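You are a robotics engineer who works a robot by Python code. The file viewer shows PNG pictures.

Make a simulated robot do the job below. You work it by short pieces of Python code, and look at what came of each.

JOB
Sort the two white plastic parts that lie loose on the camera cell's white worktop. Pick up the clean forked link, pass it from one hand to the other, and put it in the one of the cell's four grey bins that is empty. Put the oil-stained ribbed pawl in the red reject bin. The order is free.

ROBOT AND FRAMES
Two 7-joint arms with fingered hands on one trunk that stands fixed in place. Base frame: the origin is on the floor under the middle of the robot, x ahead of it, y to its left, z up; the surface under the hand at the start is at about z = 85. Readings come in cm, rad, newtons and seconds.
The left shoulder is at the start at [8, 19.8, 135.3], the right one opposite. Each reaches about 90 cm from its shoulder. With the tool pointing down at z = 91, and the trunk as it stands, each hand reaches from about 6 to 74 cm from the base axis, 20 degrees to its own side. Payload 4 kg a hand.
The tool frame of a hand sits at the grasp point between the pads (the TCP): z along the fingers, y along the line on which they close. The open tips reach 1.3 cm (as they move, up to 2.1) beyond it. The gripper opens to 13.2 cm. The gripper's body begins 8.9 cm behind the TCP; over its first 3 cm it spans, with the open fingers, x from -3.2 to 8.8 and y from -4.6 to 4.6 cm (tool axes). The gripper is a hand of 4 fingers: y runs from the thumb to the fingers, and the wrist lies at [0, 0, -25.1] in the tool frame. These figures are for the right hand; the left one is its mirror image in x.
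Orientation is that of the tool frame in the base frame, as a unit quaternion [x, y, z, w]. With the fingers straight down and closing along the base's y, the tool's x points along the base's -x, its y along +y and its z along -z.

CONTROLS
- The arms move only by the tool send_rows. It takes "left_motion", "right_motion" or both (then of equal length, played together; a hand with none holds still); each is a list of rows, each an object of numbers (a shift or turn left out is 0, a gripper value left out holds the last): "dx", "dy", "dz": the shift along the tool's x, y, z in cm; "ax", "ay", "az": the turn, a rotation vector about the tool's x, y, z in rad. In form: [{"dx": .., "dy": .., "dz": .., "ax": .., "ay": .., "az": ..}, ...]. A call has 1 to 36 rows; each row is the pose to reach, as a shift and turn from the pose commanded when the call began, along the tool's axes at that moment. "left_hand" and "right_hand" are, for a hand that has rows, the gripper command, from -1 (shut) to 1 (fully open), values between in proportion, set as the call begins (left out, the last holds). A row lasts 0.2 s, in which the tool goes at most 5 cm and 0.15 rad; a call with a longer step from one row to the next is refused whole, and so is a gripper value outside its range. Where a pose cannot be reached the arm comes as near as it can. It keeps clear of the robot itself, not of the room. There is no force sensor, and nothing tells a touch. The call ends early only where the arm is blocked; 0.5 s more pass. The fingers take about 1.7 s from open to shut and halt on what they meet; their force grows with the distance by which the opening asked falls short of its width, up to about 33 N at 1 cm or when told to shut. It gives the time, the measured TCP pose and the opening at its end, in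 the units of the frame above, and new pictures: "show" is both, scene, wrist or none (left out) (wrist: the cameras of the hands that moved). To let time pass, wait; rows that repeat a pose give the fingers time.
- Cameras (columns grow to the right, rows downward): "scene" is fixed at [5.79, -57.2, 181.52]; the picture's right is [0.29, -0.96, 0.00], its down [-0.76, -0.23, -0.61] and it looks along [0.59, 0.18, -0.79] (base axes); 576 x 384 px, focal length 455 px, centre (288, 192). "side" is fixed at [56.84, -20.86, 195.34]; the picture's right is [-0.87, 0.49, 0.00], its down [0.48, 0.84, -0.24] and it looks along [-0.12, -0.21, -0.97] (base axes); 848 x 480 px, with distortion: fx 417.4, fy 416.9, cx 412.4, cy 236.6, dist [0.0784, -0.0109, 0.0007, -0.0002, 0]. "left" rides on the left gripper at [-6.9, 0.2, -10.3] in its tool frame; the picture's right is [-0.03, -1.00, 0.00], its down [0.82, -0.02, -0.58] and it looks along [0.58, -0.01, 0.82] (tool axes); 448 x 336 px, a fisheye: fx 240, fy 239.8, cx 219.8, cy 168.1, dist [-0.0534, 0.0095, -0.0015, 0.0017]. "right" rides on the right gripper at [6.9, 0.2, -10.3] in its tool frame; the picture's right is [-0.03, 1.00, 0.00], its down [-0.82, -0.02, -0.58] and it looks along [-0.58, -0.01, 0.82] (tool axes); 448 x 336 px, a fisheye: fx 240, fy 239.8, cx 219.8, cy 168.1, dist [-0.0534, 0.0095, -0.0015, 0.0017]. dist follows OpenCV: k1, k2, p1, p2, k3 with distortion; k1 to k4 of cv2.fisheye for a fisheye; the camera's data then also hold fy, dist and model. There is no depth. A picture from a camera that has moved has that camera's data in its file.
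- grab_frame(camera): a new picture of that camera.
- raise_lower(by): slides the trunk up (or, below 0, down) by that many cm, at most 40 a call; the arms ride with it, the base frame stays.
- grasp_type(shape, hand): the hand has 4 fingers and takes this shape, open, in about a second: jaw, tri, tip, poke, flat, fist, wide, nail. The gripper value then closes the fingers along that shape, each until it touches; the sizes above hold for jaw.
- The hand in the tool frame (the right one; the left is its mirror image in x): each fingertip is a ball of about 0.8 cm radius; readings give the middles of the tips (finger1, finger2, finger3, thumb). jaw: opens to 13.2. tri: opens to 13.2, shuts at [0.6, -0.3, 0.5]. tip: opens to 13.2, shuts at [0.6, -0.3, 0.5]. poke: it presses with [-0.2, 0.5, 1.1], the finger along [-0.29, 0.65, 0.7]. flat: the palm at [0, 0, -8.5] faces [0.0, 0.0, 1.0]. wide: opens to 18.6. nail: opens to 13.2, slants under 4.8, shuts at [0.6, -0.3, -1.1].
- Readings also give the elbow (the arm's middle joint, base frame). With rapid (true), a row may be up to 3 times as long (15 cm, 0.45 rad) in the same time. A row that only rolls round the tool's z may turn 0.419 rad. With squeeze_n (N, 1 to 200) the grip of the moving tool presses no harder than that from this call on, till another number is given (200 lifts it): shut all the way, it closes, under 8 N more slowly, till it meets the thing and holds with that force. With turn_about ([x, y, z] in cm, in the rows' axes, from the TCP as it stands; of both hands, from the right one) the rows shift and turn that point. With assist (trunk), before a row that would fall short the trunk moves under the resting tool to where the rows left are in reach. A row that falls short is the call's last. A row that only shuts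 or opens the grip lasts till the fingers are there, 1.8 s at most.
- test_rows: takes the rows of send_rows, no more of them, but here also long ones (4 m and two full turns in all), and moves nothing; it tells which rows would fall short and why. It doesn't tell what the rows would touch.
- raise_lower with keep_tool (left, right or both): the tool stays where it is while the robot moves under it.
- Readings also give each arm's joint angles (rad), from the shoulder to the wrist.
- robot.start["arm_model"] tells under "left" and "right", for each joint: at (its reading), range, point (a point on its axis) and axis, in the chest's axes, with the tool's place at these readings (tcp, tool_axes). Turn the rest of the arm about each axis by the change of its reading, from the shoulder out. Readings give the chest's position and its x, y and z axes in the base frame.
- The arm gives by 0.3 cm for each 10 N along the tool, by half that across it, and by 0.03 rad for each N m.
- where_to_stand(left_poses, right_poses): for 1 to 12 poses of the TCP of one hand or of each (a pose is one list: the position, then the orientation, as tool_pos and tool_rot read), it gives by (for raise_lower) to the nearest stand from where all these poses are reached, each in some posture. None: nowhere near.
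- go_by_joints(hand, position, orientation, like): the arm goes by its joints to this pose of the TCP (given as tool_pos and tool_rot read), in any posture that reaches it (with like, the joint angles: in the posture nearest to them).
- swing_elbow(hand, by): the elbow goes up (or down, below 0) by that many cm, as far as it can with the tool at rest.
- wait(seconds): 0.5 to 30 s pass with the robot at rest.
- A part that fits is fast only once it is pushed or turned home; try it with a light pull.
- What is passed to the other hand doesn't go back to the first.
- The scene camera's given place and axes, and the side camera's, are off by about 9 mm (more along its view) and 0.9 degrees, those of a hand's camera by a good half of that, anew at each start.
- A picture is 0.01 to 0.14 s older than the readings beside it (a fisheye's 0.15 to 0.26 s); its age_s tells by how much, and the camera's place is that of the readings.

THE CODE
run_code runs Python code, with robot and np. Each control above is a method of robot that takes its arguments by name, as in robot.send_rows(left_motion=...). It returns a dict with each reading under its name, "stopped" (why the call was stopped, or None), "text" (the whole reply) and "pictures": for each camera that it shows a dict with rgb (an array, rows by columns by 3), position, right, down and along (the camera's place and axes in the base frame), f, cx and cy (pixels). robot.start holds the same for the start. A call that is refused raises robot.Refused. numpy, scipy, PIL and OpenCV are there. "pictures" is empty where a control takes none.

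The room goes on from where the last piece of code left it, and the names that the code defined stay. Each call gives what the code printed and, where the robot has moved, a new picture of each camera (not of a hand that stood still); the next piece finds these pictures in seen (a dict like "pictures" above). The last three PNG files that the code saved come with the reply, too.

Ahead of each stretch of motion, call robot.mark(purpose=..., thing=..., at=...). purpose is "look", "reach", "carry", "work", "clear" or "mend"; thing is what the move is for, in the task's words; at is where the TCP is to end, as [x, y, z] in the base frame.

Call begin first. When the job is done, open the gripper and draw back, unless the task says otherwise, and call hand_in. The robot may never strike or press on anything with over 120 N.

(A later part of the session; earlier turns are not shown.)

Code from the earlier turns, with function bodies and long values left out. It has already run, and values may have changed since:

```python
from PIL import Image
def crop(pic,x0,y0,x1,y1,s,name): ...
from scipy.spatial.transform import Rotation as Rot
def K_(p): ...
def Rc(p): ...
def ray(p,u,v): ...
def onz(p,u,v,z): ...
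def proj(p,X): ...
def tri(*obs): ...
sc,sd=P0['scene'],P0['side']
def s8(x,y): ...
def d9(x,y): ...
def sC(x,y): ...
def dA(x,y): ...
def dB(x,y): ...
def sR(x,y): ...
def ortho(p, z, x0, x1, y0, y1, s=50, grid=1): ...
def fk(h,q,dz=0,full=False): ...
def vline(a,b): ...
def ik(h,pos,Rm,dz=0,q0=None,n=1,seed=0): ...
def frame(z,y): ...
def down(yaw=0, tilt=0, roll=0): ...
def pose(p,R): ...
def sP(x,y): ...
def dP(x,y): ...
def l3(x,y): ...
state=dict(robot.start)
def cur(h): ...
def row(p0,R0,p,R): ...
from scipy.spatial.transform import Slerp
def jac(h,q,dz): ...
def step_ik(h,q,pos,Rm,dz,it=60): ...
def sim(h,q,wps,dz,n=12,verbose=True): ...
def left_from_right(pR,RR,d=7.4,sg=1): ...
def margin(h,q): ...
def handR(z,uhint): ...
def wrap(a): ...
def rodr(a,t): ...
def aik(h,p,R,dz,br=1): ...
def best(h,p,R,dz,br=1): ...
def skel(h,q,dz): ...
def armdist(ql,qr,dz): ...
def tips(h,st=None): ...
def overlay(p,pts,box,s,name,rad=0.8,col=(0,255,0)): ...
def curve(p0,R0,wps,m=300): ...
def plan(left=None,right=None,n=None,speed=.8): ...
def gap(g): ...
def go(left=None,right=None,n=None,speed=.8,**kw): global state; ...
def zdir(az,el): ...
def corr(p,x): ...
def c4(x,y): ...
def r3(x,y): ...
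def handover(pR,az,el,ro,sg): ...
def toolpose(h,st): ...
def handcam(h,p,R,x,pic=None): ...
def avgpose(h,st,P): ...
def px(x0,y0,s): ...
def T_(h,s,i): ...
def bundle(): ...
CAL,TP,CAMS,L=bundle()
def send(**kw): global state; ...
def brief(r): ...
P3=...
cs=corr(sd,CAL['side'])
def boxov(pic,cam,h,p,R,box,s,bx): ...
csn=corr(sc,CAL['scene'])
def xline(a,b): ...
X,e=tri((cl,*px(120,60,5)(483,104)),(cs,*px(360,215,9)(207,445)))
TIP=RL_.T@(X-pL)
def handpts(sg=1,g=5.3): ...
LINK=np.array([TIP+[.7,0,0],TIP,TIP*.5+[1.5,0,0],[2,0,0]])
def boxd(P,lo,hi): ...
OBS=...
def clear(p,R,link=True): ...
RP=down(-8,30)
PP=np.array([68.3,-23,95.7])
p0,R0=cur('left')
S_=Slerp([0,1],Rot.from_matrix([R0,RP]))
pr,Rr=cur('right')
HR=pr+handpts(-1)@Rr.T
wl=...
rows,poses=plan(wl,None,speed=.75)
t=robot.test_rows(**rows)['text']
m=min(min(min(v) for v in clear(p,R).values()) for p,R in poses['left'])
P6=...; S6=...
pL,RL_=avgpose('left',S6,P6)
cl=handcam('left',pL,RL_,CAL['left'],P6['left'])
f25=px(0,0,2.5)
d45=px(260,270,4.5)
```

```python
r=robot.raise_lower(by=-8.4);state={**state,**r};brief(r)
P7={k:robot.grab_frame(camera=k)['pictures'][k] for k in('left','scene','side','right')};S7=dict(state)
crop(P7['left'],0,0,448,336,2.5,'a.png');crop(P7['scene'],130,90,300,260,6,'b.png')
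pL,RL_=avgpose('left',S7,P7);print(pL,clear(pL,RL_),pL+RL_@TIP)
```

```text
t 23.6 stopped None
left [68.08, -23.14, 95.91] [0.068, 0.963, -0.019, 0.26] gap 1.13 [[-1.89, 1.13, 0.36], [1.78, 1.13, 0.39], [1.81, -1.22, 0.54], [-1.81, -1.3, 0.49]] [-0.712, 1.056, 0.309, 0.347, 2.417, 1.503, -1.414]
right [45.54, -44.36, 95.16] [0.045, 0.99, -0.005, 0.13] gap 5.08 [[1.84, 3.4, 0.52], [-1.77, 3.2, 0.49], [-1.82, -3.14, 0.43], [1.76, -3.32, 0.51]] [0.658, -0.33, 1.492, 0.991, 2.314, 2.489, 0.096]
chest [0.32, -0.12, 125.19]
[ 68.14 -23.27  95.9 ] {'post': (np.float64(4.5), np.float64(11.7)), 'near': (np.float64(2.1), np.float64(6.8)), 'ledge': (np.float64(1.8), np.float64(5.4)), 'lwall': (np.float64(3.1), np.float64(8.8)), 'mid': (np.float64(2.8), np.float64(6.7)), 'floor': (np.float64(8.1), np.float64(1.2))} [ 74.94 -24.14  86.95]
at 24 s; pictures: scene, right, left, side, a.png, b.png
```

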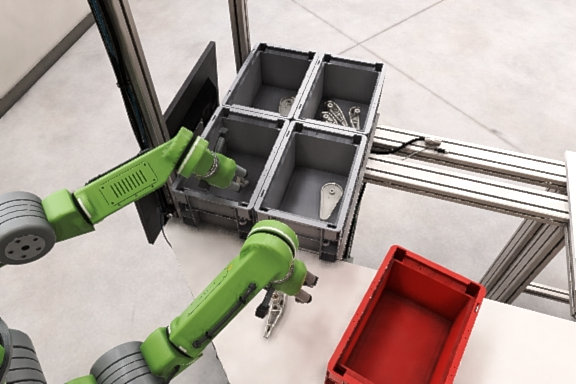

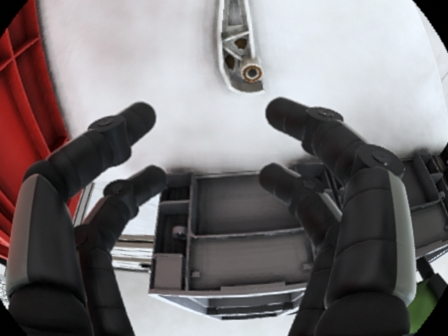

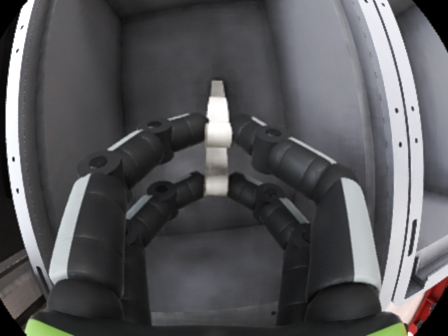

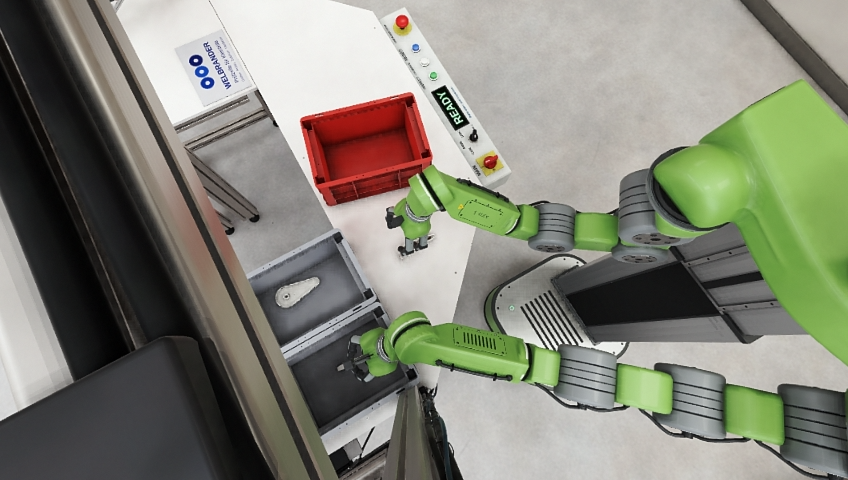

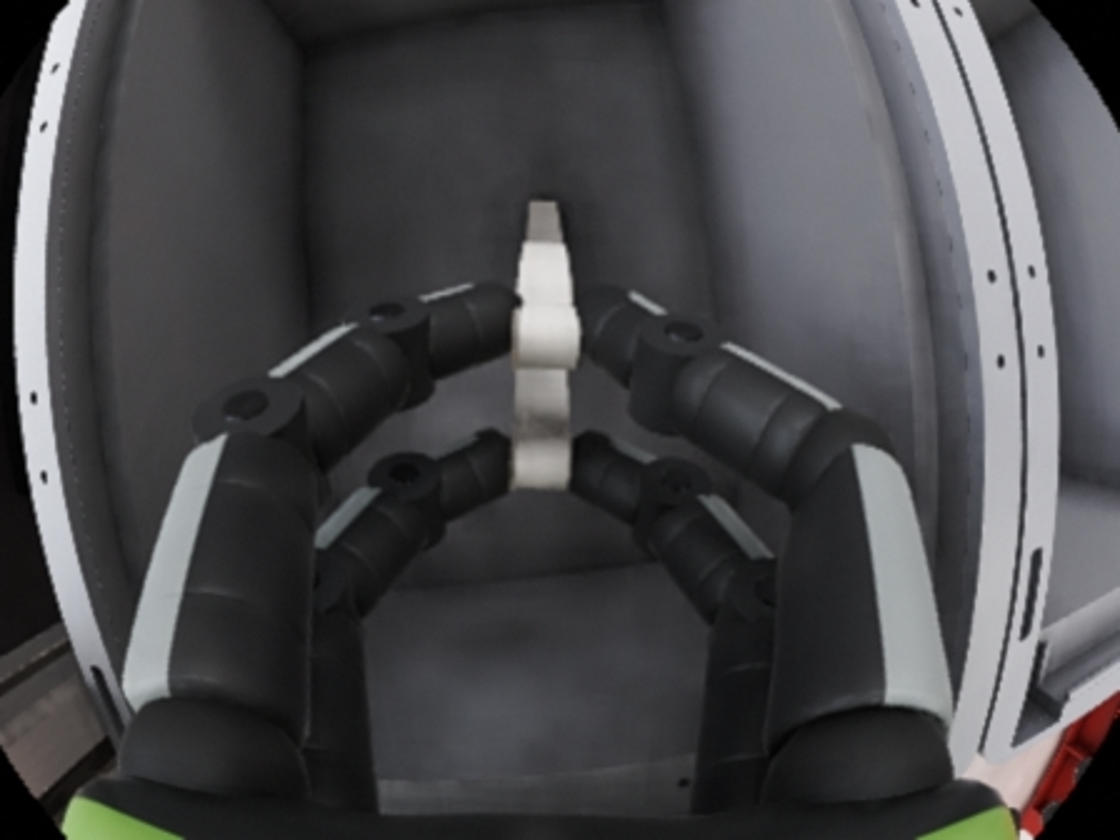

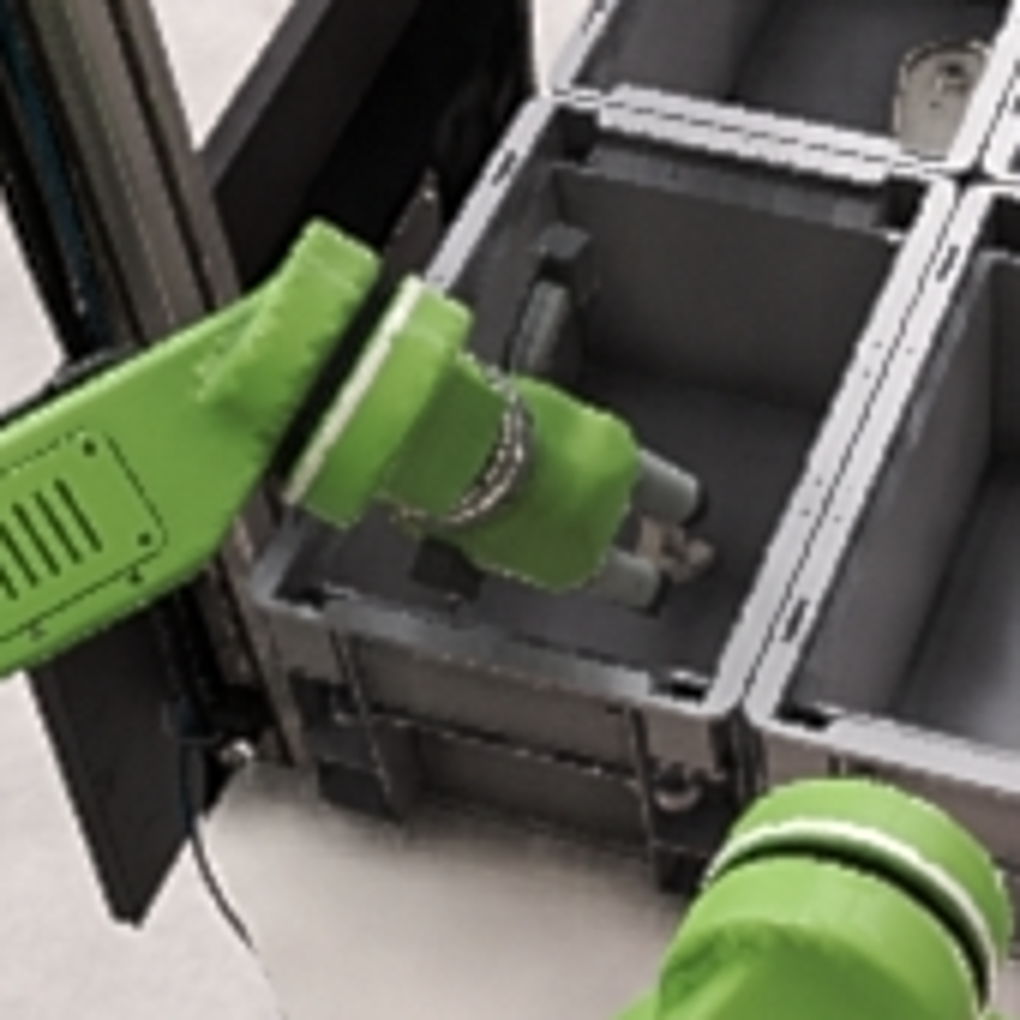

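```python
d=RL_.T@np.array([.35,0,-.9]);print(clear(pL+[.35,0,-.9],RL_))
rw=[dict(dx=float(d[0]*f),dy=float(d[1]*f),dz=float(d[2]*f)) for f in(.6,1)]
t=robot.test_rows(left_motion=rw)['text'];print(t)
if t.startswith('every row'):
    r=send(left_motion=rw);brief(r)
    robot.mark(purpose="clear",thing="clean forked link",at=[50,-17,108])
    r=send(left_motion=[dict()],left_hand=gap(4.5),show='both');brief(r)
    crop(r['pictures']['left'],0,0,448,336,2.5,'a.png')
```

```text
{'post': (np.float64(4.5), np.float64(11.8)), 'near': (np.float64(1.5), np.float64(7.2)), 'ledge': (np.float64(2.1), np.float64(5.8)), 'lwall': (np.float64(3.1), np.float64(8.8)), 'mid': (np.float64(2.4), np.float64(6.7)), 'floor': (np.float64(7.2), np.float64(0.3))}
every row is in reach
left fingertips at the last pose, as now bent (base frame): [[70.3, -22.3, 95.4], [67.2, -21.9, 93.5], [67.0, -24.1, 93.5], [70.0, -24.7, 95.3]]
t 24.4 stopped None
left [68.34, -23.36, 94.83] [0.068, 0.963, -0.019, 0.26] gap 1.13 [[-1.89, 1.13, 0.36], [1.78, 1.13, 0.39], [1.81, -1.22, 0.54], [-1.81, -1.3, 0.49]] [-0.71, 1.087, 0.255, 0.339, 2.429, 1.463, -1.391]
right [45.48, -44.34, 94.92] [0.044, 0.99, -0.005, 0.13] gap 5.08 [[1.84, 3.4, 0.52], [-1.77, 3.2, 0.49], [-1.82, -3.14, 0.43], [1.76, -3.32, 0.51]] [0.656, -0.332, 1.491, 0.991, 2.314, 2.489, 0.098]
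chest [0.31, -0.12, 125.19]
t 25.9 stopped None
left [68.34, -23.34, 94.79] [0.068, 0.963, -0.019, 0.26] gap 4.49 [[-1.81, 2.99, 0.6], [1.76, 2.95, 0.52], [1.81, -3.01, 0.55], [-1.84, -2.96, 0.42]] [-0.71, 1.087, 0.255, 0.339, 2.431, 1.463, -1.391]
right [45.49, -44.34, 94.91] [0.044, 0.991, -0.005, 0.13] gap 5.08 [[1.84, 3.4, 0.52], [-1.77, 3.2, 0.49], [-1.82, -3.14, 0.43], [1.76, -3.32, 0.51]] [0.656, -0.33, 1.491, 0.991, 2.314, 2.489, 0.098]
chest [0.32, -0.12, 125.18]
at 26 s; pictures: scene, left, side, a.png
```

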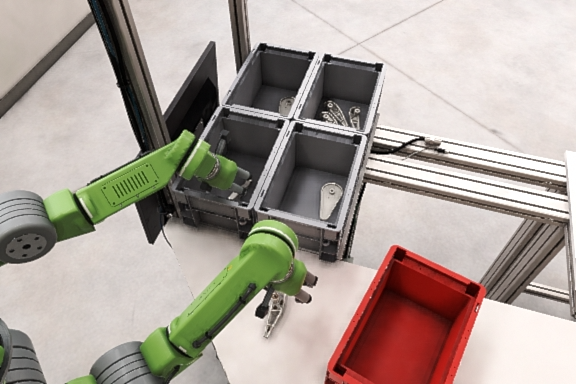

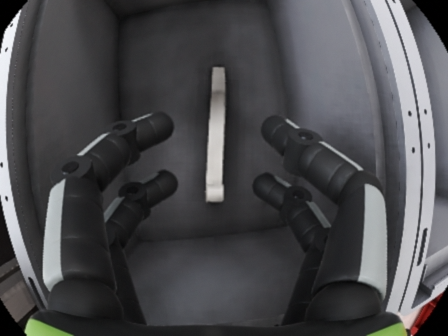

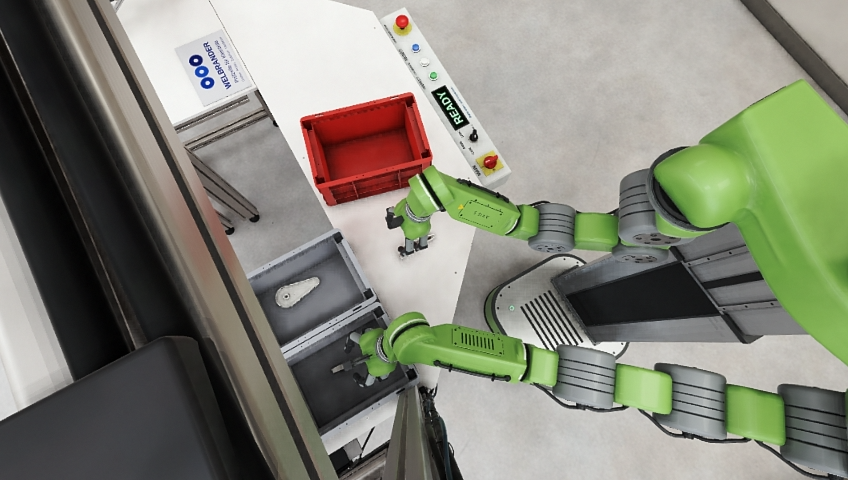

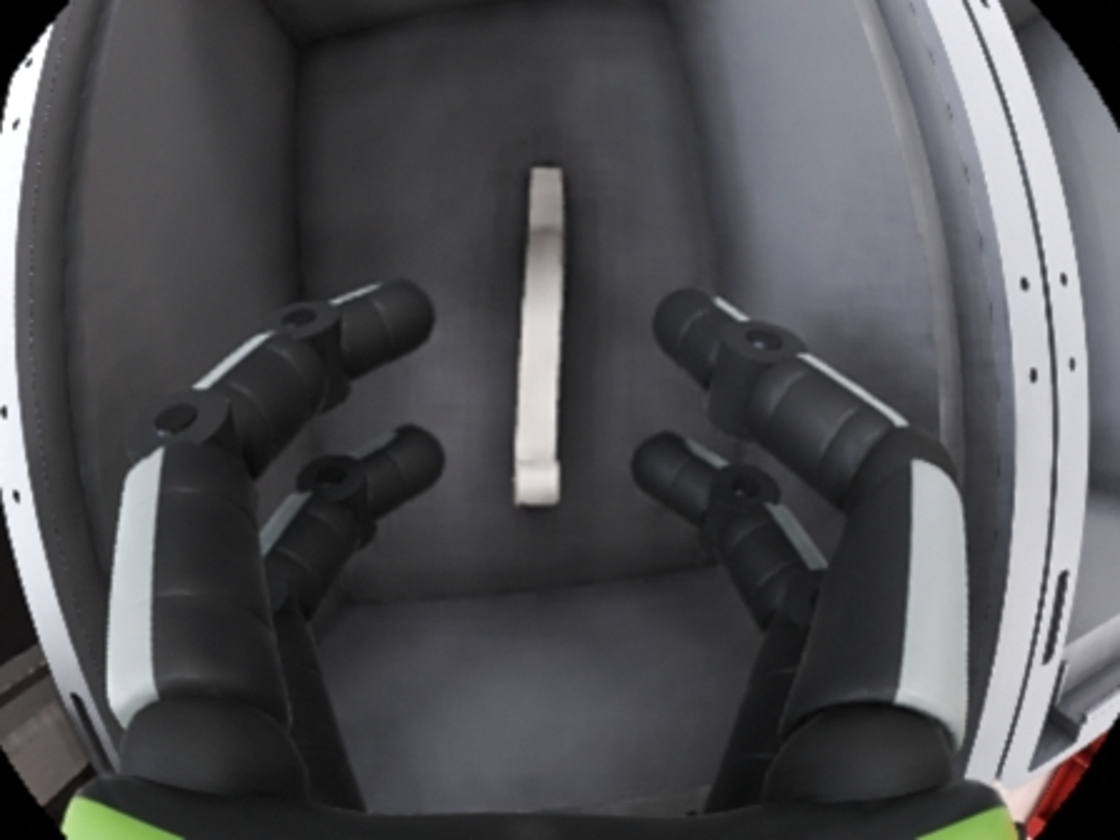

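```python
wl=[([66.3,-23.2,102],down(-8,31)),([60,-22.5,106.5],down(-10,35)),([50,-17,107],down(-15,40))]
rows,poses=plan(wl,None,speed=.7);t=robot.test_rows(**rows)['text'];print(len(rows['left_motion']),t)
ms=[min((v[0],k) for k,v in clear(p,R).items()) for p,R in poses['left']];print([(float(a),b) for a,b in ms])
if t.startswith('every row') and min(ms)[0]>1.8:
    r=send(**rows,show='both');brief(r)
    P8={k:robot.grab_frame(camera=k)['pictures'][k] for k in('left','scene','side','right')};S8=dict(state)
    pR_,RR_=avgpose('right',S8,P8);cr=handcam('right',pR_,RR_,CAL['right'],P8['right'])
    ortho(cr,86.3,37,51,-48,-37,s=70).save('a.png')
    crop(P8['side'],260,270,540,480,4.5,'b.png')
```

```text
9 every row is in reach
left fingertips at the last pose, as now bent (base frame): [[52.5, -14.3, 107.8], [49.8, -13.6, 105.5], [48.3, -19.4, 105.5], [51.0, -20.1, 107.8]]
[(2.0, 'ledge'), (3.0, 'ledge'), (3.4, 'ledge'), (3.4, 'near'), (4.2, 'near'), (4.9, 'post'), (4.5, 'post'), (5.4, 'post'), (5.7, 'post')]
t 28.3 stopped None
left [50.34, -16.86, 107.14] [0.123, 0.932, -0.044, 0.337] gap 4.55 [[-1.81, 2.99, 0.6], [1.76, 2.95, 0.52], [1.81, -3.01, 0.55], [-1.84, -2.96, 0.42]] [-0.887, -0.035, 1.412, 0.927, 2.037, 2.098, -1.833]
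right [45.51, -44.38, 94.87] [0.044, 0.991, -0.005, 0.13] gap 5.08 [[1.84, 3.4, 0.52], [-1.77, 3.2, 0.49], [-1.82, -3.14, 0.43], [1.76, -3.32, 0.51]] [0.656, -0.325, 1.485, 0.988, 2.316, 2.485, 0.099]
chest [0.3, -0.27, 125.09]
at 28 s; pictures: scene, left, side, a.png, b.png
```

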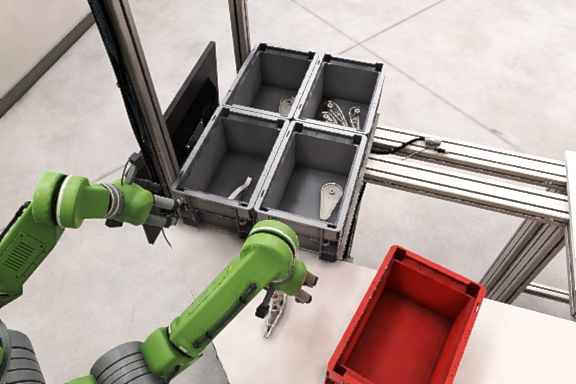

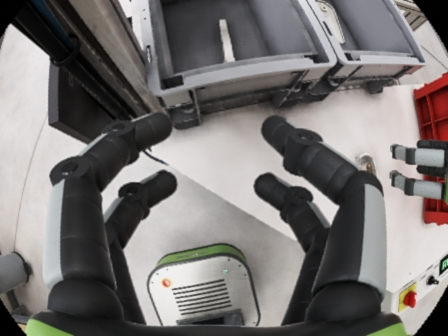

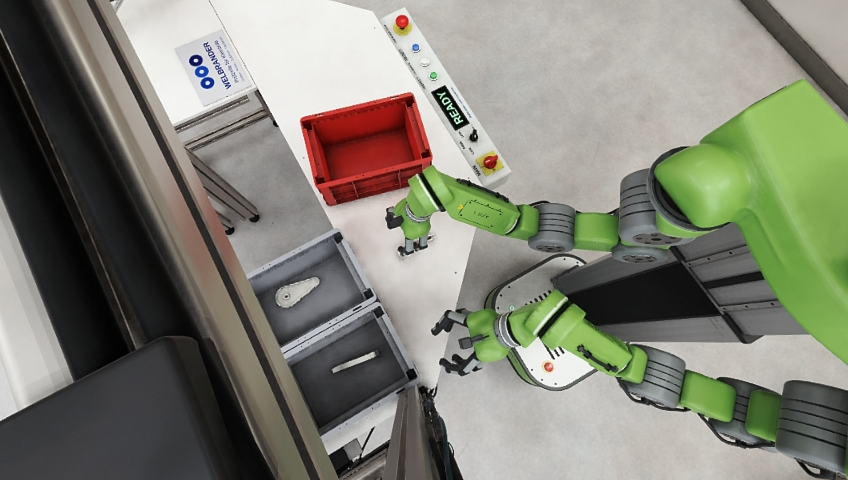

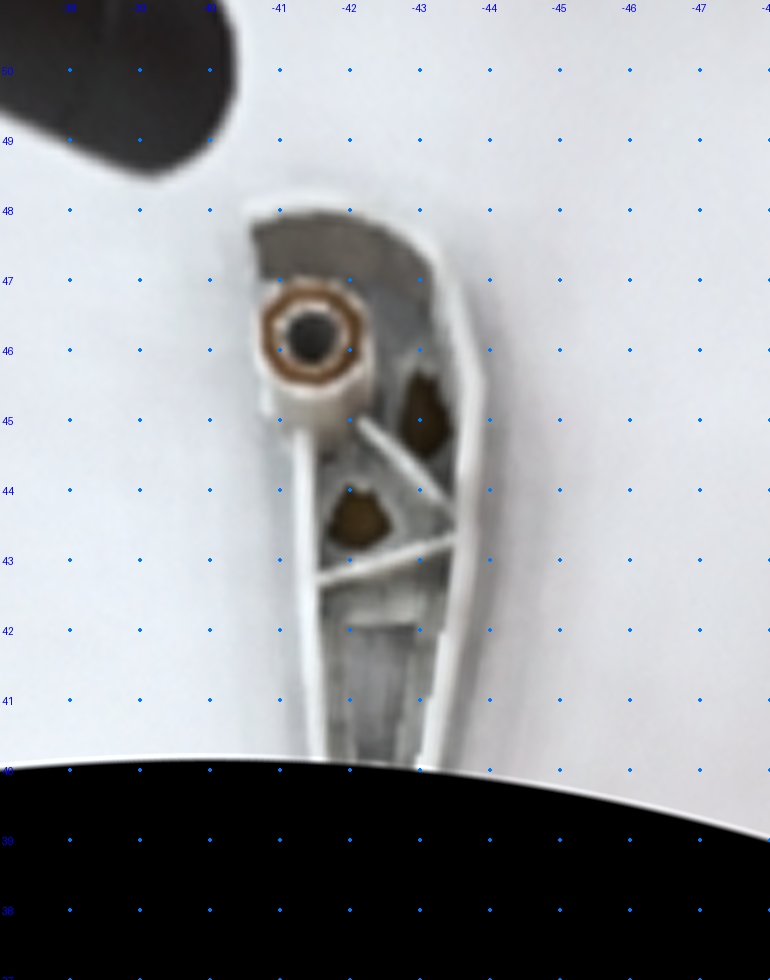

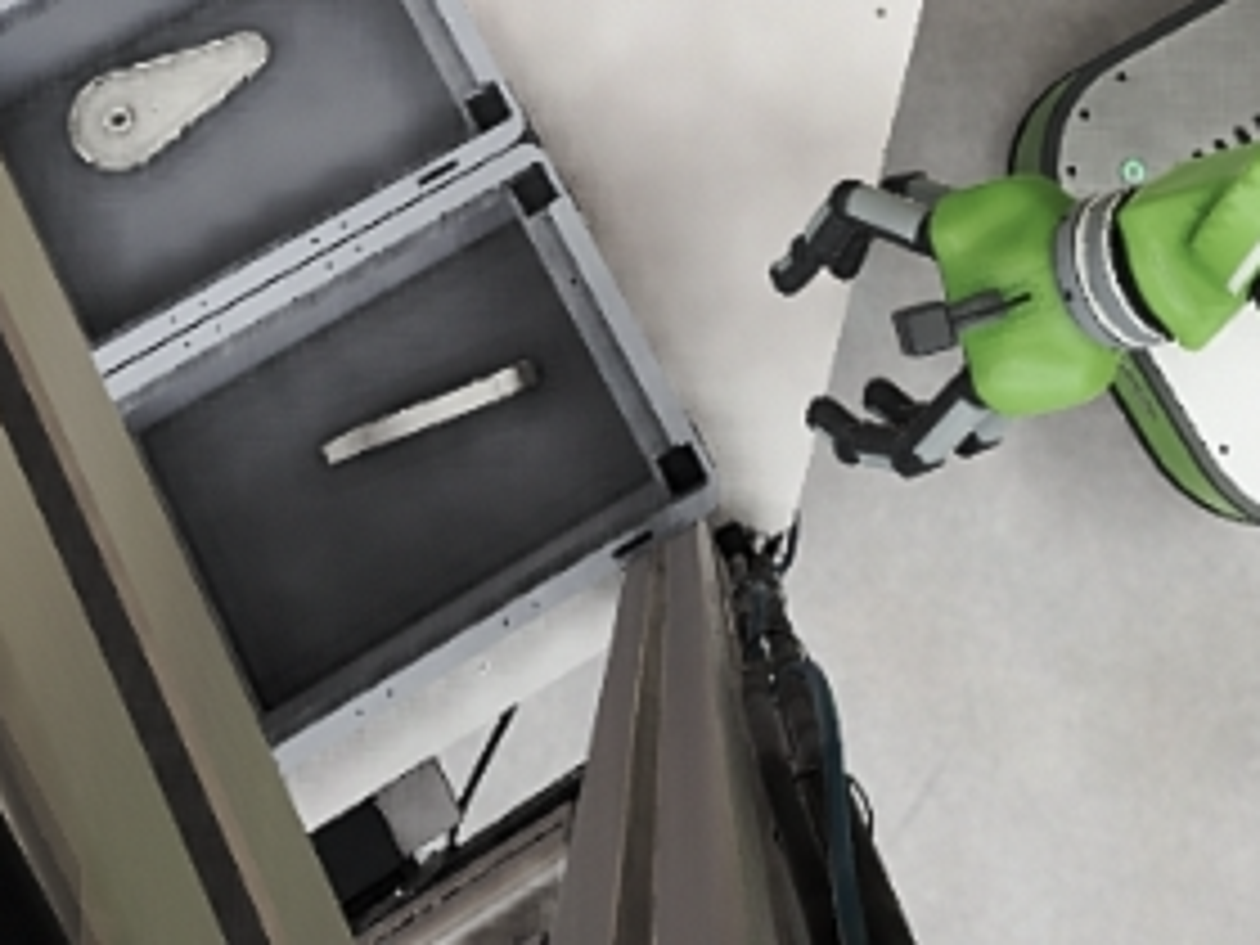

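```python
print(pR_)
state['right_tool_pos']=[float(pR_[0]),float(pR_[1]),float((pR_[2]+95.0)/2)]
G=np.array([42.2,-42.4,86.5]);RG=down(0)
wr=[(G+[.4,-.2,3.8],down(0,2)),(G,RG)]
rows,poses=plan(None,wr,n=7);t=robot.test_rows(**rows)['text'];print(t)
if t.startswith('every row'):
    robot.mark(purpose="reach",thing="oil-stained ribbed pawl",at=[42.2,-42.4,86.5])
    r=send(**rows,right_hand=gap(4.2),show='wrist');brief(r)
    S9=dict(state);P9=r['pictures'];pR_,RR_=avgpose('right',S9,P9);print(pR_)
    cr=handcam('right',pR_,RR_,CAL['right'],P9['right'])
    overlay(cr,[L['boss']],(100,0,340,260),4,'a.png',rad=.75,col=(255,0,0))
```

```text
[ 45.5  -44.3   94.91]
every row is in reach
right fingertips at the last pose, as now bent (base frame): [[40.5, -39.2, 86.0], [44.1, -39.3, 86.0], [44.1, -45.7, 86.1], [40.5, -45.8, 86.1]]
t 30.5 stopped None
left [50.32, -16.81, 107.14] [0.122, 0.932, -0.043, 0.338] gap 4.55 [[-1.81, 2.99, 0.6], [1.76, 2.95, 0.52], [1.81, -3.01, 0.55], [-1.84, -2.96, 0.42]] [-0.887, -0.033, 1.414, 0.927, 2.035, 2.1, -1.833]
right [42.25, -42.48, 86.6] [-0.001, 1.0, -0.003, 0.001] gap 4.18 [[1.82, 2.91, 0.52], [-1.76, 2.95, 0.66], [-1.84, -2.91, 0.59], [1.75, -2.82, 0.42]] [0.583, -0.337, 1.419, 0.846, 2.161, 2.491, 0.007]
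chest [0.28, -0.23, 125.09]
[ 42.21 -42.53  86.61]
at 31 s; pictures: scene, right, side, a.png
```

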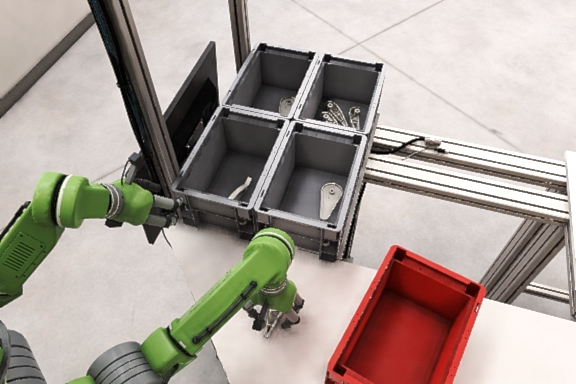

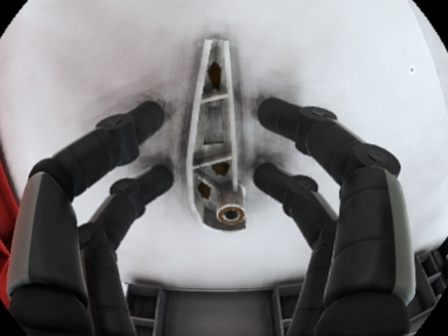

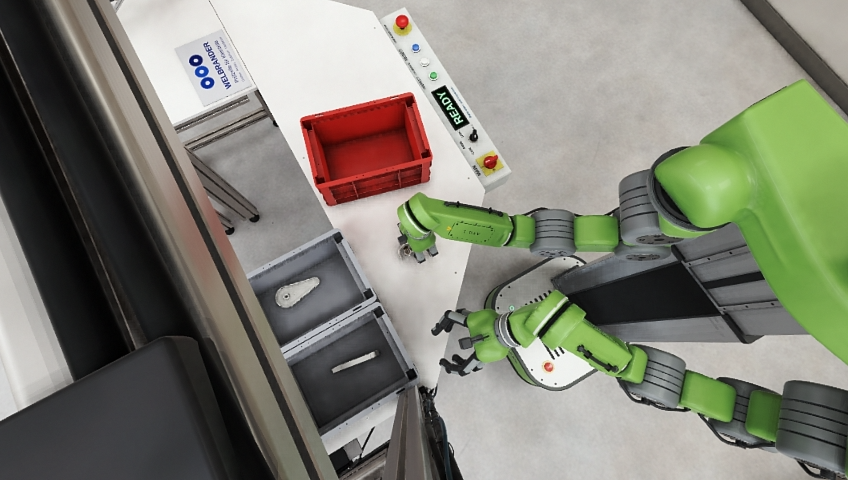

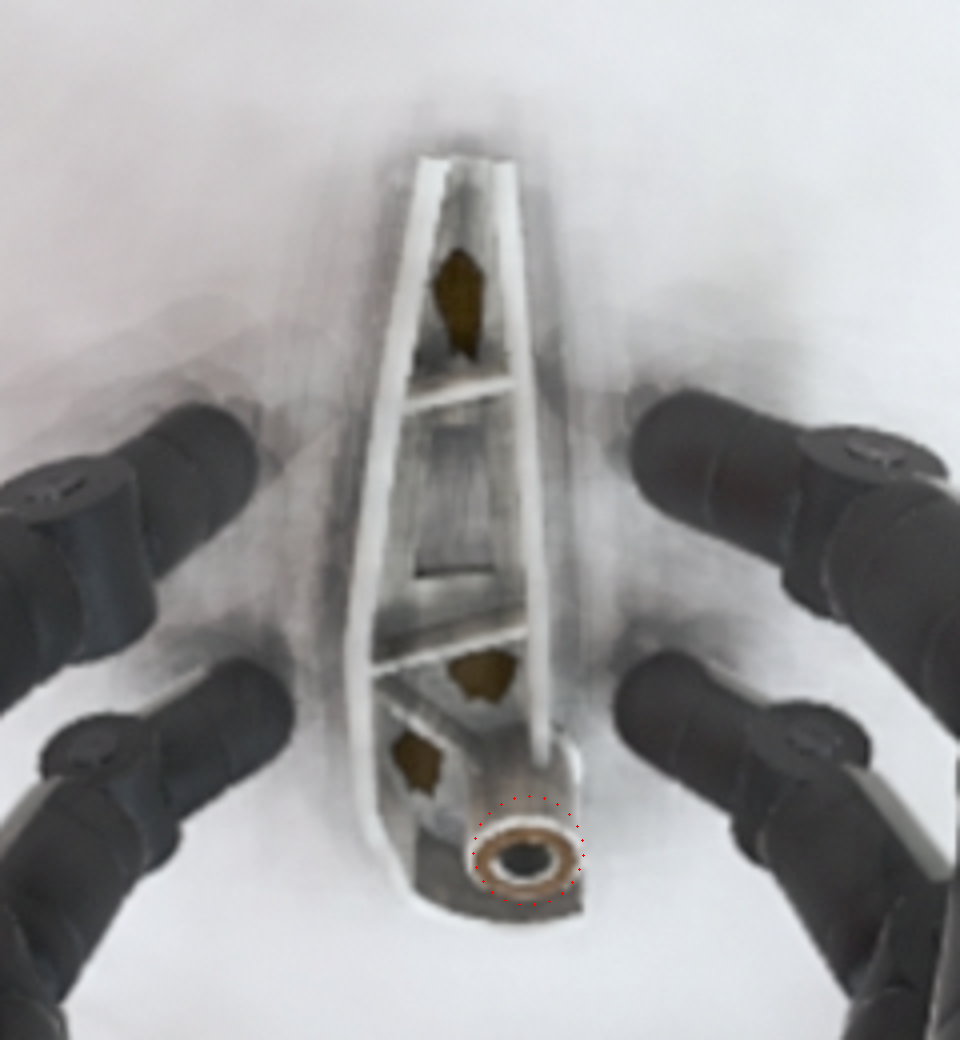

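```python
r=send(right_motion=[dict()],right_hand=-1,squeeze_n=15,show='wrist');brief(r)
crop(r['pictures']['right'],100,0,340,260,4,'a.png')
# plan the way to the red bin
RC=(L['rnr']+L['rnl']+L['rfr']+L['rfl'])/4;ax_=(L['rfr']+L['rfl']-L['rnr']-L['rnl']);YAWR=np.degrees(np.arctan2(ax_[1],ax_[0]));print(RC,YAWR)
RB=Rot.from_euler('z',YAWR,degrees=True).as_matrix()
def redclear(p,R):
    P=np.r_[p+handpts(-1)@R.T,p+np.array([[5.5,0,1.5],[-6,1.5,1.5],[-6,-1.5,1.5],[0,1.4,1.5],[0,-1.4,1.5]])@R.T]
    Q=(P-[RC[0],RC[1],0])@RB
    return min(boxd(Q,*b) for b in [([-15,8.1,80],[15,10,99.9]),([-15,-10,80],[15,-8.1,99.9]),([12.1,-10,80],[15,10,99.9]),([-15,-10,80],[-12.1,10,99.9])])
p0,R0=cur('right');DZ=state['chest position'][2]-135.33
PB=np.array([RC[0],RC[1],87.3]);RBn=down(YAWR)
wr=[(p0+[0.1,0,2],R0),([44,-46,97],down(-12,10)),([44,-54,104.5],down(-16,13)),([42.8,-65.5,104.7],down(YAWR,4)),([RC[0],RC[1],98],RBn),(PB,RBn)]
rows,poses=plan(None,wr,speed=.7);print(len(rows['right_motion']),robot.test_rows(**rows)['text'])
for p,R in poses['right']: print(p,round(redclear(p,R),1),best('right',p,R,DZ)[0].round(2))
```

```text
t 32.2 stopped None
left [50.03, -16.78, 107.15] [0.122, 0.932, -0.044, 0.339] gap 4.55 [[-1.81, 2.99, 0.6], [1.76, 2.95, 0.52], [1.81, -3.01, 0.55], [-1.84, -2.96, 0.42]] [-0.887, -0.033, 1.414, 0.927, 2.035, 2.1, -1.833]
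right [42.35, -42.49, 86.94] [-0.002, 1.0, -0.002, 0.001] gap 1.74 [[1.76, 1.44, 0.39], [-1.86, 1.68, 0.28], [-1.84, -1.59, 0.38], [1.84, -1.26, 0.38]] [0.583, -0.335, 1.424, 0.845, 2.157, 2.494, 0.003]
chest [0.3, -0.17, 125.19]
[ 42.03 -69.41  99.64] -14.150848322369884
17 every row is in reach
right fingertips at the last pose, as now bent (base frame): [[40.5, -67.6, 86.6], [44.0, -68.2, 86.7], [43.2, -71.4, 86.6], [39.8, -70.0, 86.6]]
[ 42.42 -42.49  88.5 ] 10.4 0.23
[ 42.88 -42.97  91.53] 10.1 0.16
[ 43.57 -44.23  94.2 ] 9.2 0.15
[ 43.98 -45.7   96.54] 8.1 0.15
[ 44.   -47.57  99.32] 7.2 0.09
[ 44.   -49.73 101.98] 6.6 0.08
[ 44.   -52.43 104.08] 5.1 0.08
[ 43.94 -55.79 104.56] 3.2 0.15
[ 43.64 -59.21 104.64] 2.4 0.22
[ 43.22 -62.62 104.68] 2.9 0.21
[ 42.72 -66.   104.59] 3.9 0.25
[ 42.3  -68.2  102.06] 4.4 0.28
[ 42.05 -69.34  98.84] 4.1 0.39
[ 42.03 -69.41  95.42] 2.8 0.44
[ 42.03 -69.41  91.98] 2.8 0.51
[ 42.03 -69.41  88.86] 2.8 0.55
[ 42.03 -69.41  87.3 ] 2.8 0.51
at 32 s; pictures: scene, right, side, a.png
```

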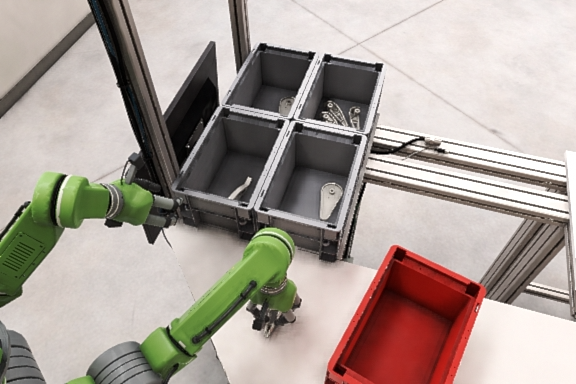

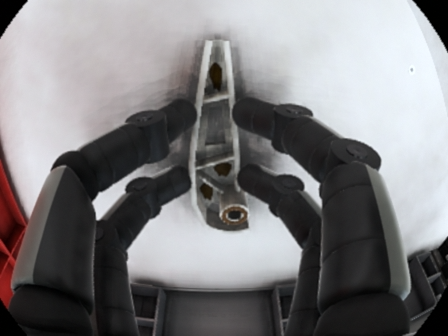

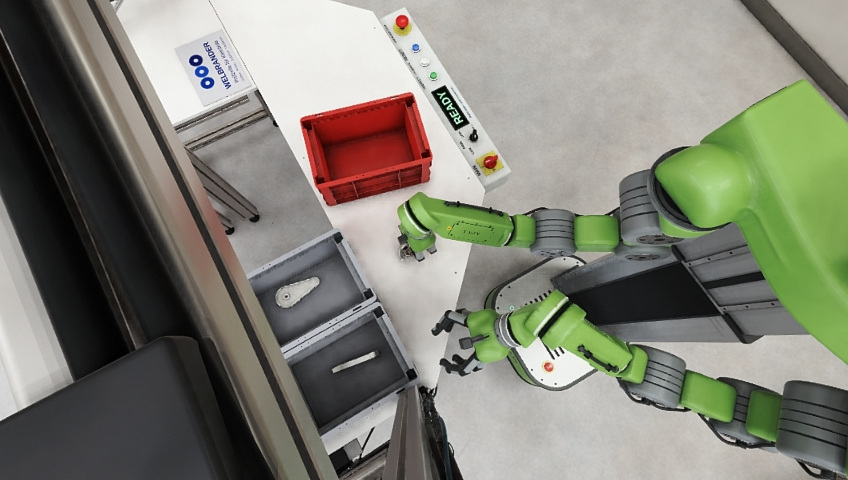

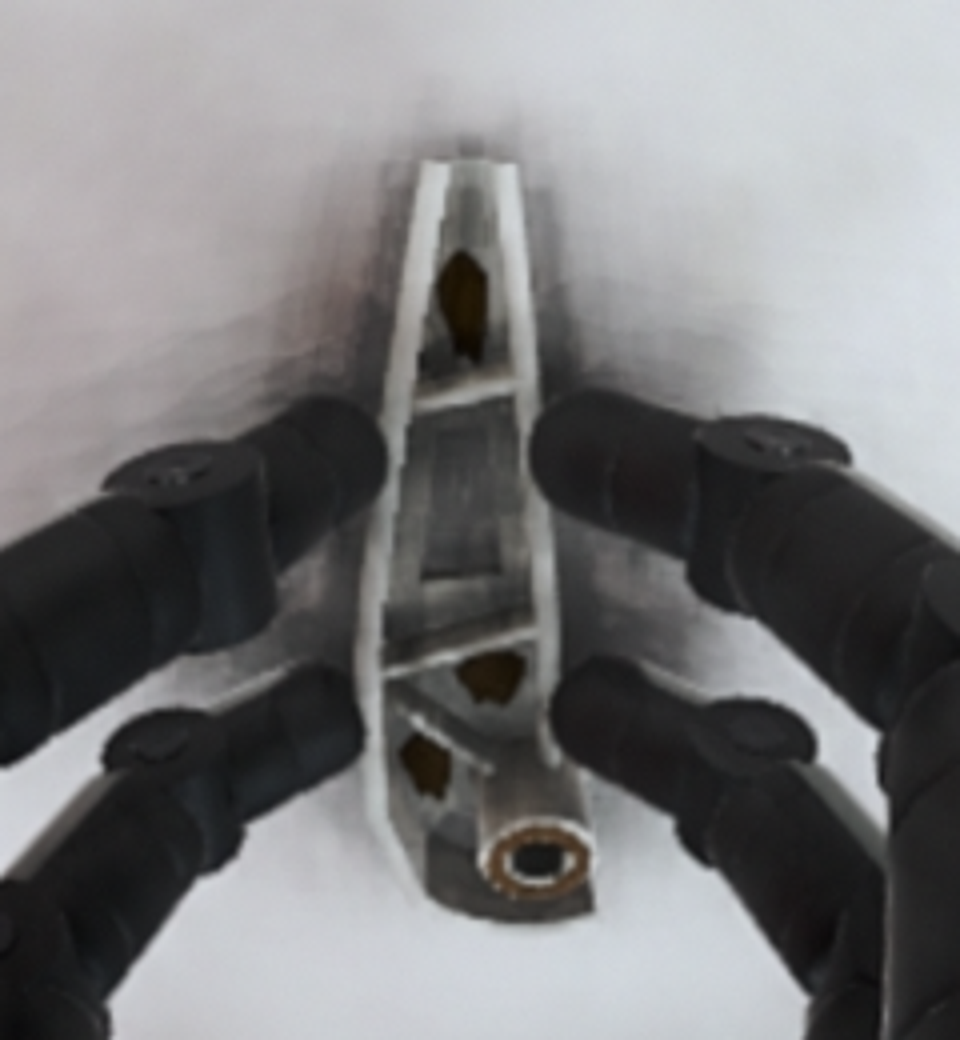

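```python
state['right_tool_pos']=[42.28,-42.5,86.72]
p0,R0=cur('right');cx_,cy_=(RC+RB@[1,0,0])[:2]
PB=np.array([cx_,cy_,87.4])
wr=[(p0+[0.1,0,2],R0),([44,-46,97],down(-12,10)),([44.5,-54,105],down(-16,13)),([43.6,-65.7,105],down(YAWR,4)),([cx_,cy_,98],RBn),(PB,RBn)]
rows,poses=plan(None,wr,speed=.62);t=robot.test_rows(**rows)['text'];m=min(redclear(*a) for a in poses['right']);print(len(rows['right_motion']),t,m)
if t.startswith('every row') and m>2.3:
    robot.mark(purpose="carry",thing="oil-stained ribbed pawl",at=[float(a) for a in PB])
    r=send(**rows,show='both');brief(r)
    crop(r['pictures']['right'],0,0,448,336,2.5,'a.png')
```

```text
19 every row is in reach
right fingertips at the last pose, as now bent (base frame): [[41.5, -67.8, 86.9], [45.1, -68.4, 87.0], [44.3, -71.6, 86.9], [40.8, -70.2, 86.9]] 2.7889070464175703
t 36.5 stopped None
left [50.0, -16.68, 107.16] [0.121, 0.932, -0.044, 0.339] gap 4.55 [[-1.81, 2.99, 0.6], [1.76, 2.95, 0.52], [1.81, -3.01, 0.55], [-1.84, -2.96, 0.42]] [-0.885, -0.045, 1.403, 0.941, 2.042, 2.089, -1.824]
right [42.89, -69.68, 87.66] [0.125, 0.992, -0.001, 0.001] gap 1.4 [[1.78, 0.68, 0.19], [-1.78, 1.7, 0.52], [-1.83, -1.25, 0.33], [1.86, -0.4, -0.11]] [0.96, 0.881, 0.347, 0.469, 2.431, 2.091, 0.152]
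chest [0.16, -0.08, 125.62]
at 37 s; pictures: scene, right, side, a.png
```

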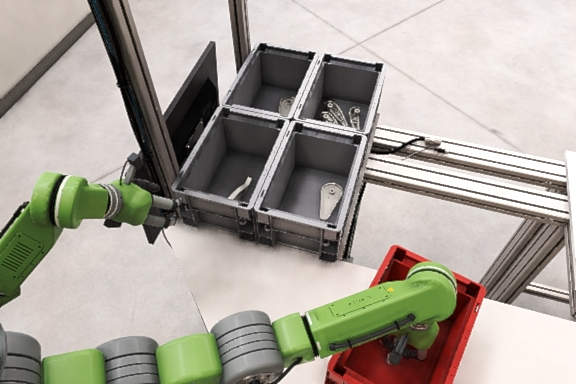

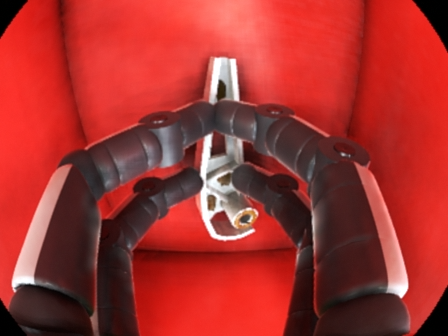

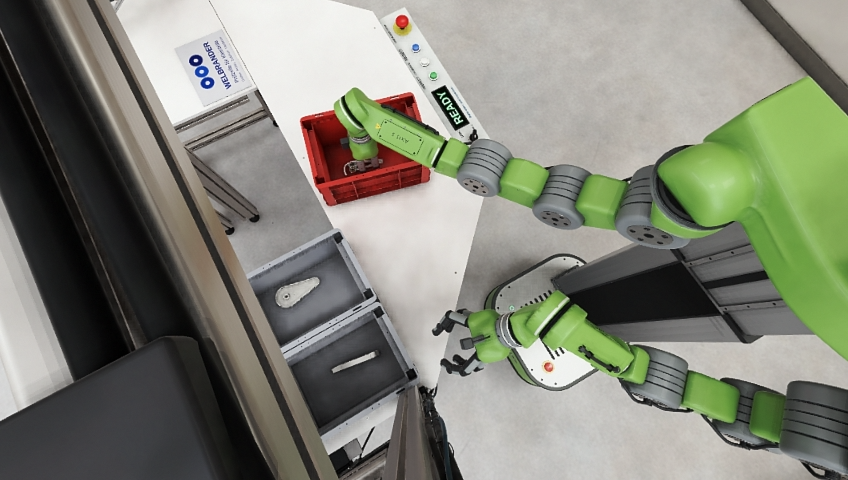

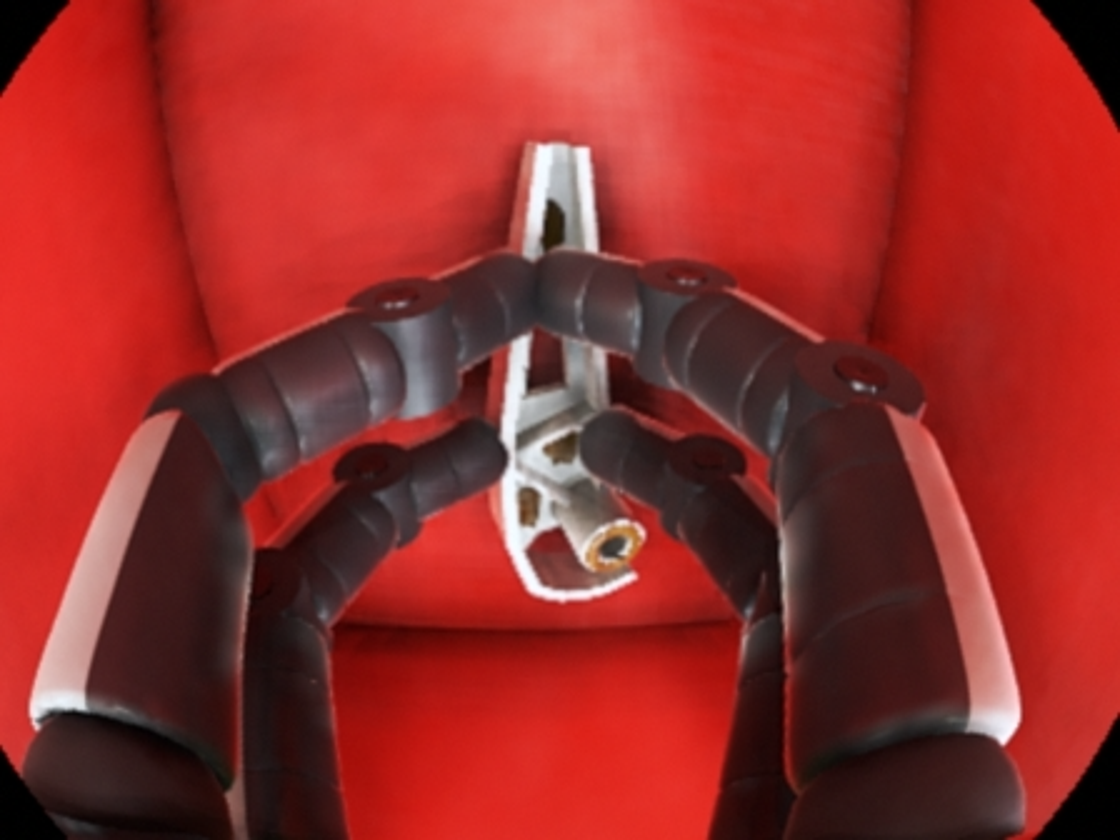

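```python
robot.mark(purpose="clear",thing="oil-stained ribbed pawl",at=[42,-69,109])
r=send(right_motion=[dict()],right_hand=gap(5),show='wrist');brief(r)
crop(r['pictures']['right'],0,0,448,336,2.5,'a.png')
```

```text
t 37.6 stopped None
left [49.99, -16.8, 107.03] [0.121, 0.932, -0.044, 0.339] gap 4.55 [[-1.81, 2.99, 0.6], [1.76, 2.95, 0.52], [1.81, -3.01, 0.55], [-1.84, -2.96, 0.42]] [-0.887, -0.049, 1.407, 0.942, 2.04, 2.091, -1.826]
right [43.01, -69.77, 87.28] [0.126, 0.992, 0.0, -0.002] gap 5.12 [[1.81, 3.25, 0.51], [-1.87, 3.35, 0.51], [-1.68, -3.43, 0.46], [1.92, -3.35, 0.5]] [0.958, 0.871, 0.351, 0.473, 2.428, 2.091, 0.152]
chest [0.16, -0.26, 125.66]
at 38 s; pictures: scene, right, side, a.png
```

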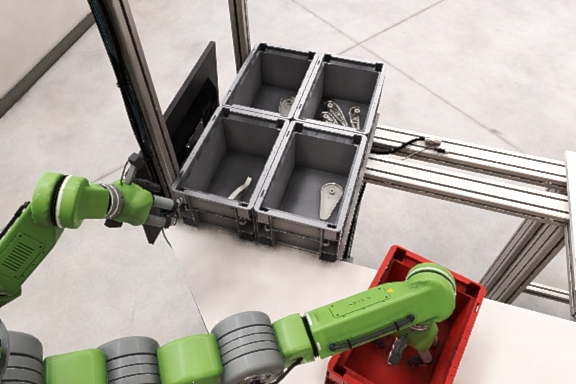

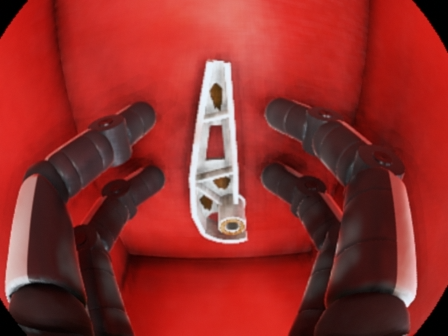

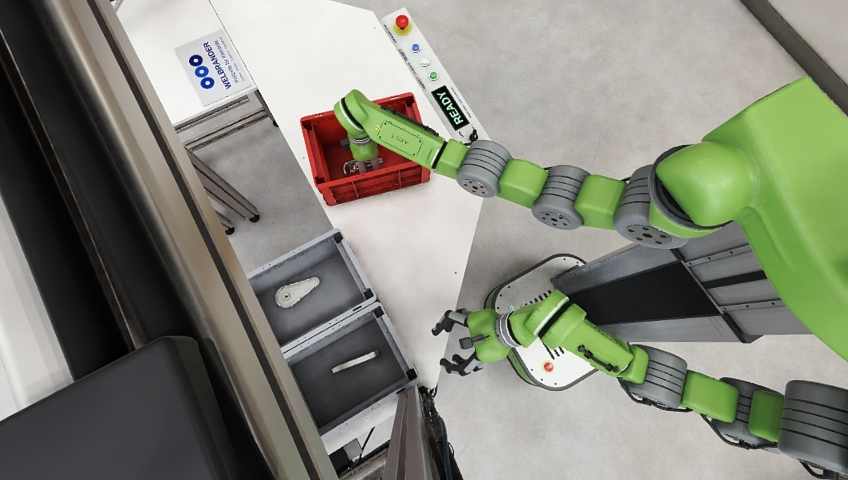

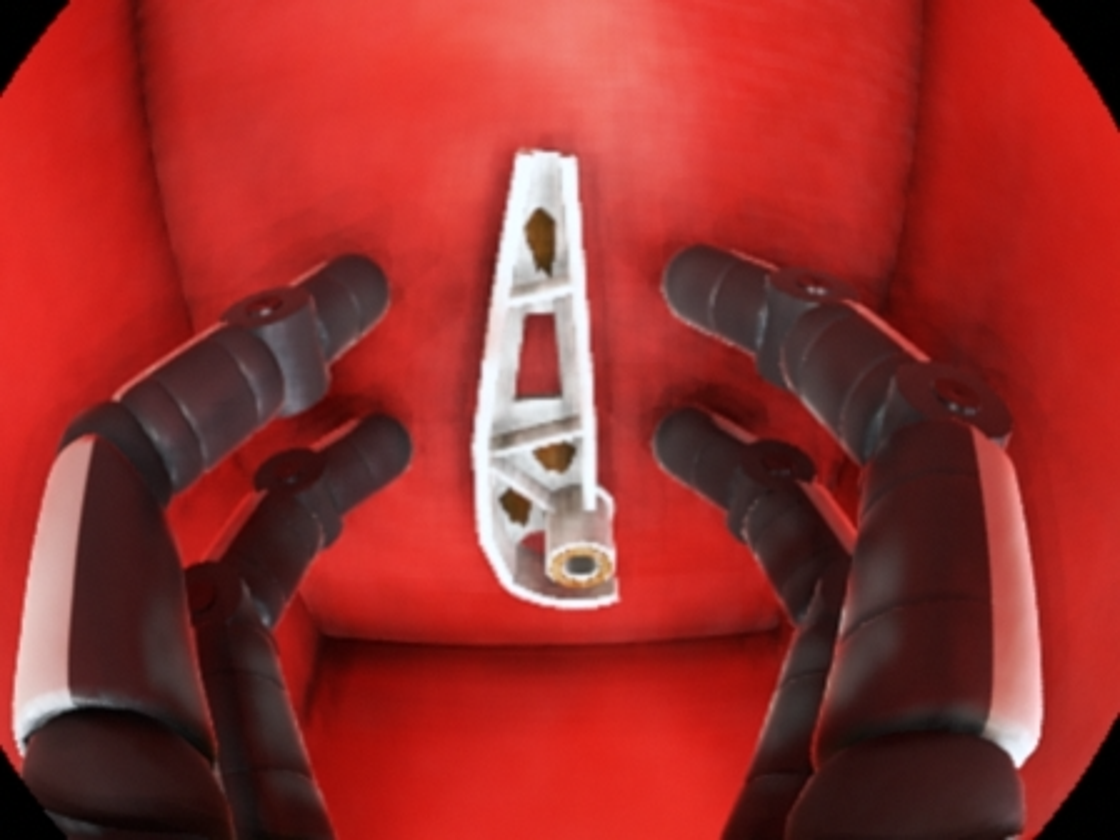

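```python
p0,R0=cur('right')
wr=[(p0+[0,0,14],R0),([42.5,-70,111],down(YAWR,3))]
rows,poses=plan(None,wr,speed=.75);t=robot.test_rows(**rows)['text'];print(len(rows['right_motion']),t)
if t.startswith('every row'):
    r=send(**rows,show='both');brief(r)
    F={k:robot.grab_frame(camera=k)['pictures'][k] for k in('scene','side','right')}
    crop(F['right'],0,0,448,336,2,'a.png')
    Image.blend(Image.fromarray(F['side']['rgb']),Image.fromarray(sd['rgb']),.5).crop((230,0,540,480)).resize((775,1200),Image.BICUBIC).save('b.png')
    Image.blend(Image.fromarray(F['scene']['rgb']),Image.fromarray(sc['rgb']),.5).resize((1440,960),Image.BICUBIC).save('c.png')
```

```text
8 every row is in reach
right fingertips at the last pose, as now bent (base frame): [[41.4, -66.2, 110.4], [44.9, -67.1, 110.6], [43.3, -73.6, 110.6], [39.7, -72.6, 110.4]]
t 40.4 stopped None
left [50.02, -16.84, 106.99] [0.122, 0.932, -0.043, 0.337] gap 4.55 [[-1.81, 2.99, 0.6], [1.76, 2.95, 0.52], [1.81, -3.01, 0.55], [-1.84, -2.96, 0.42]] [-0.887, -0.047, 1.405, 0.942, 2.04, 2.091, -1.826]
right [42.21, -69.86, 111.05] [0.122, 0.992, -0.002, 0.024] gap 5.12 [[1.81, 3.25, 0.51], [-1.87, 3.35, 0.51], [-1.86, -3.3, 0.48], [1.92, -3.35, 0.5]] [0.984, 1.121, 0.735, 0.161, 2.108, 2.608, -0.223]
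chest [0.18, -0.3, 125.66]
at 40 s; pictures: scene, right, side, a.png, b.png, c.png
```

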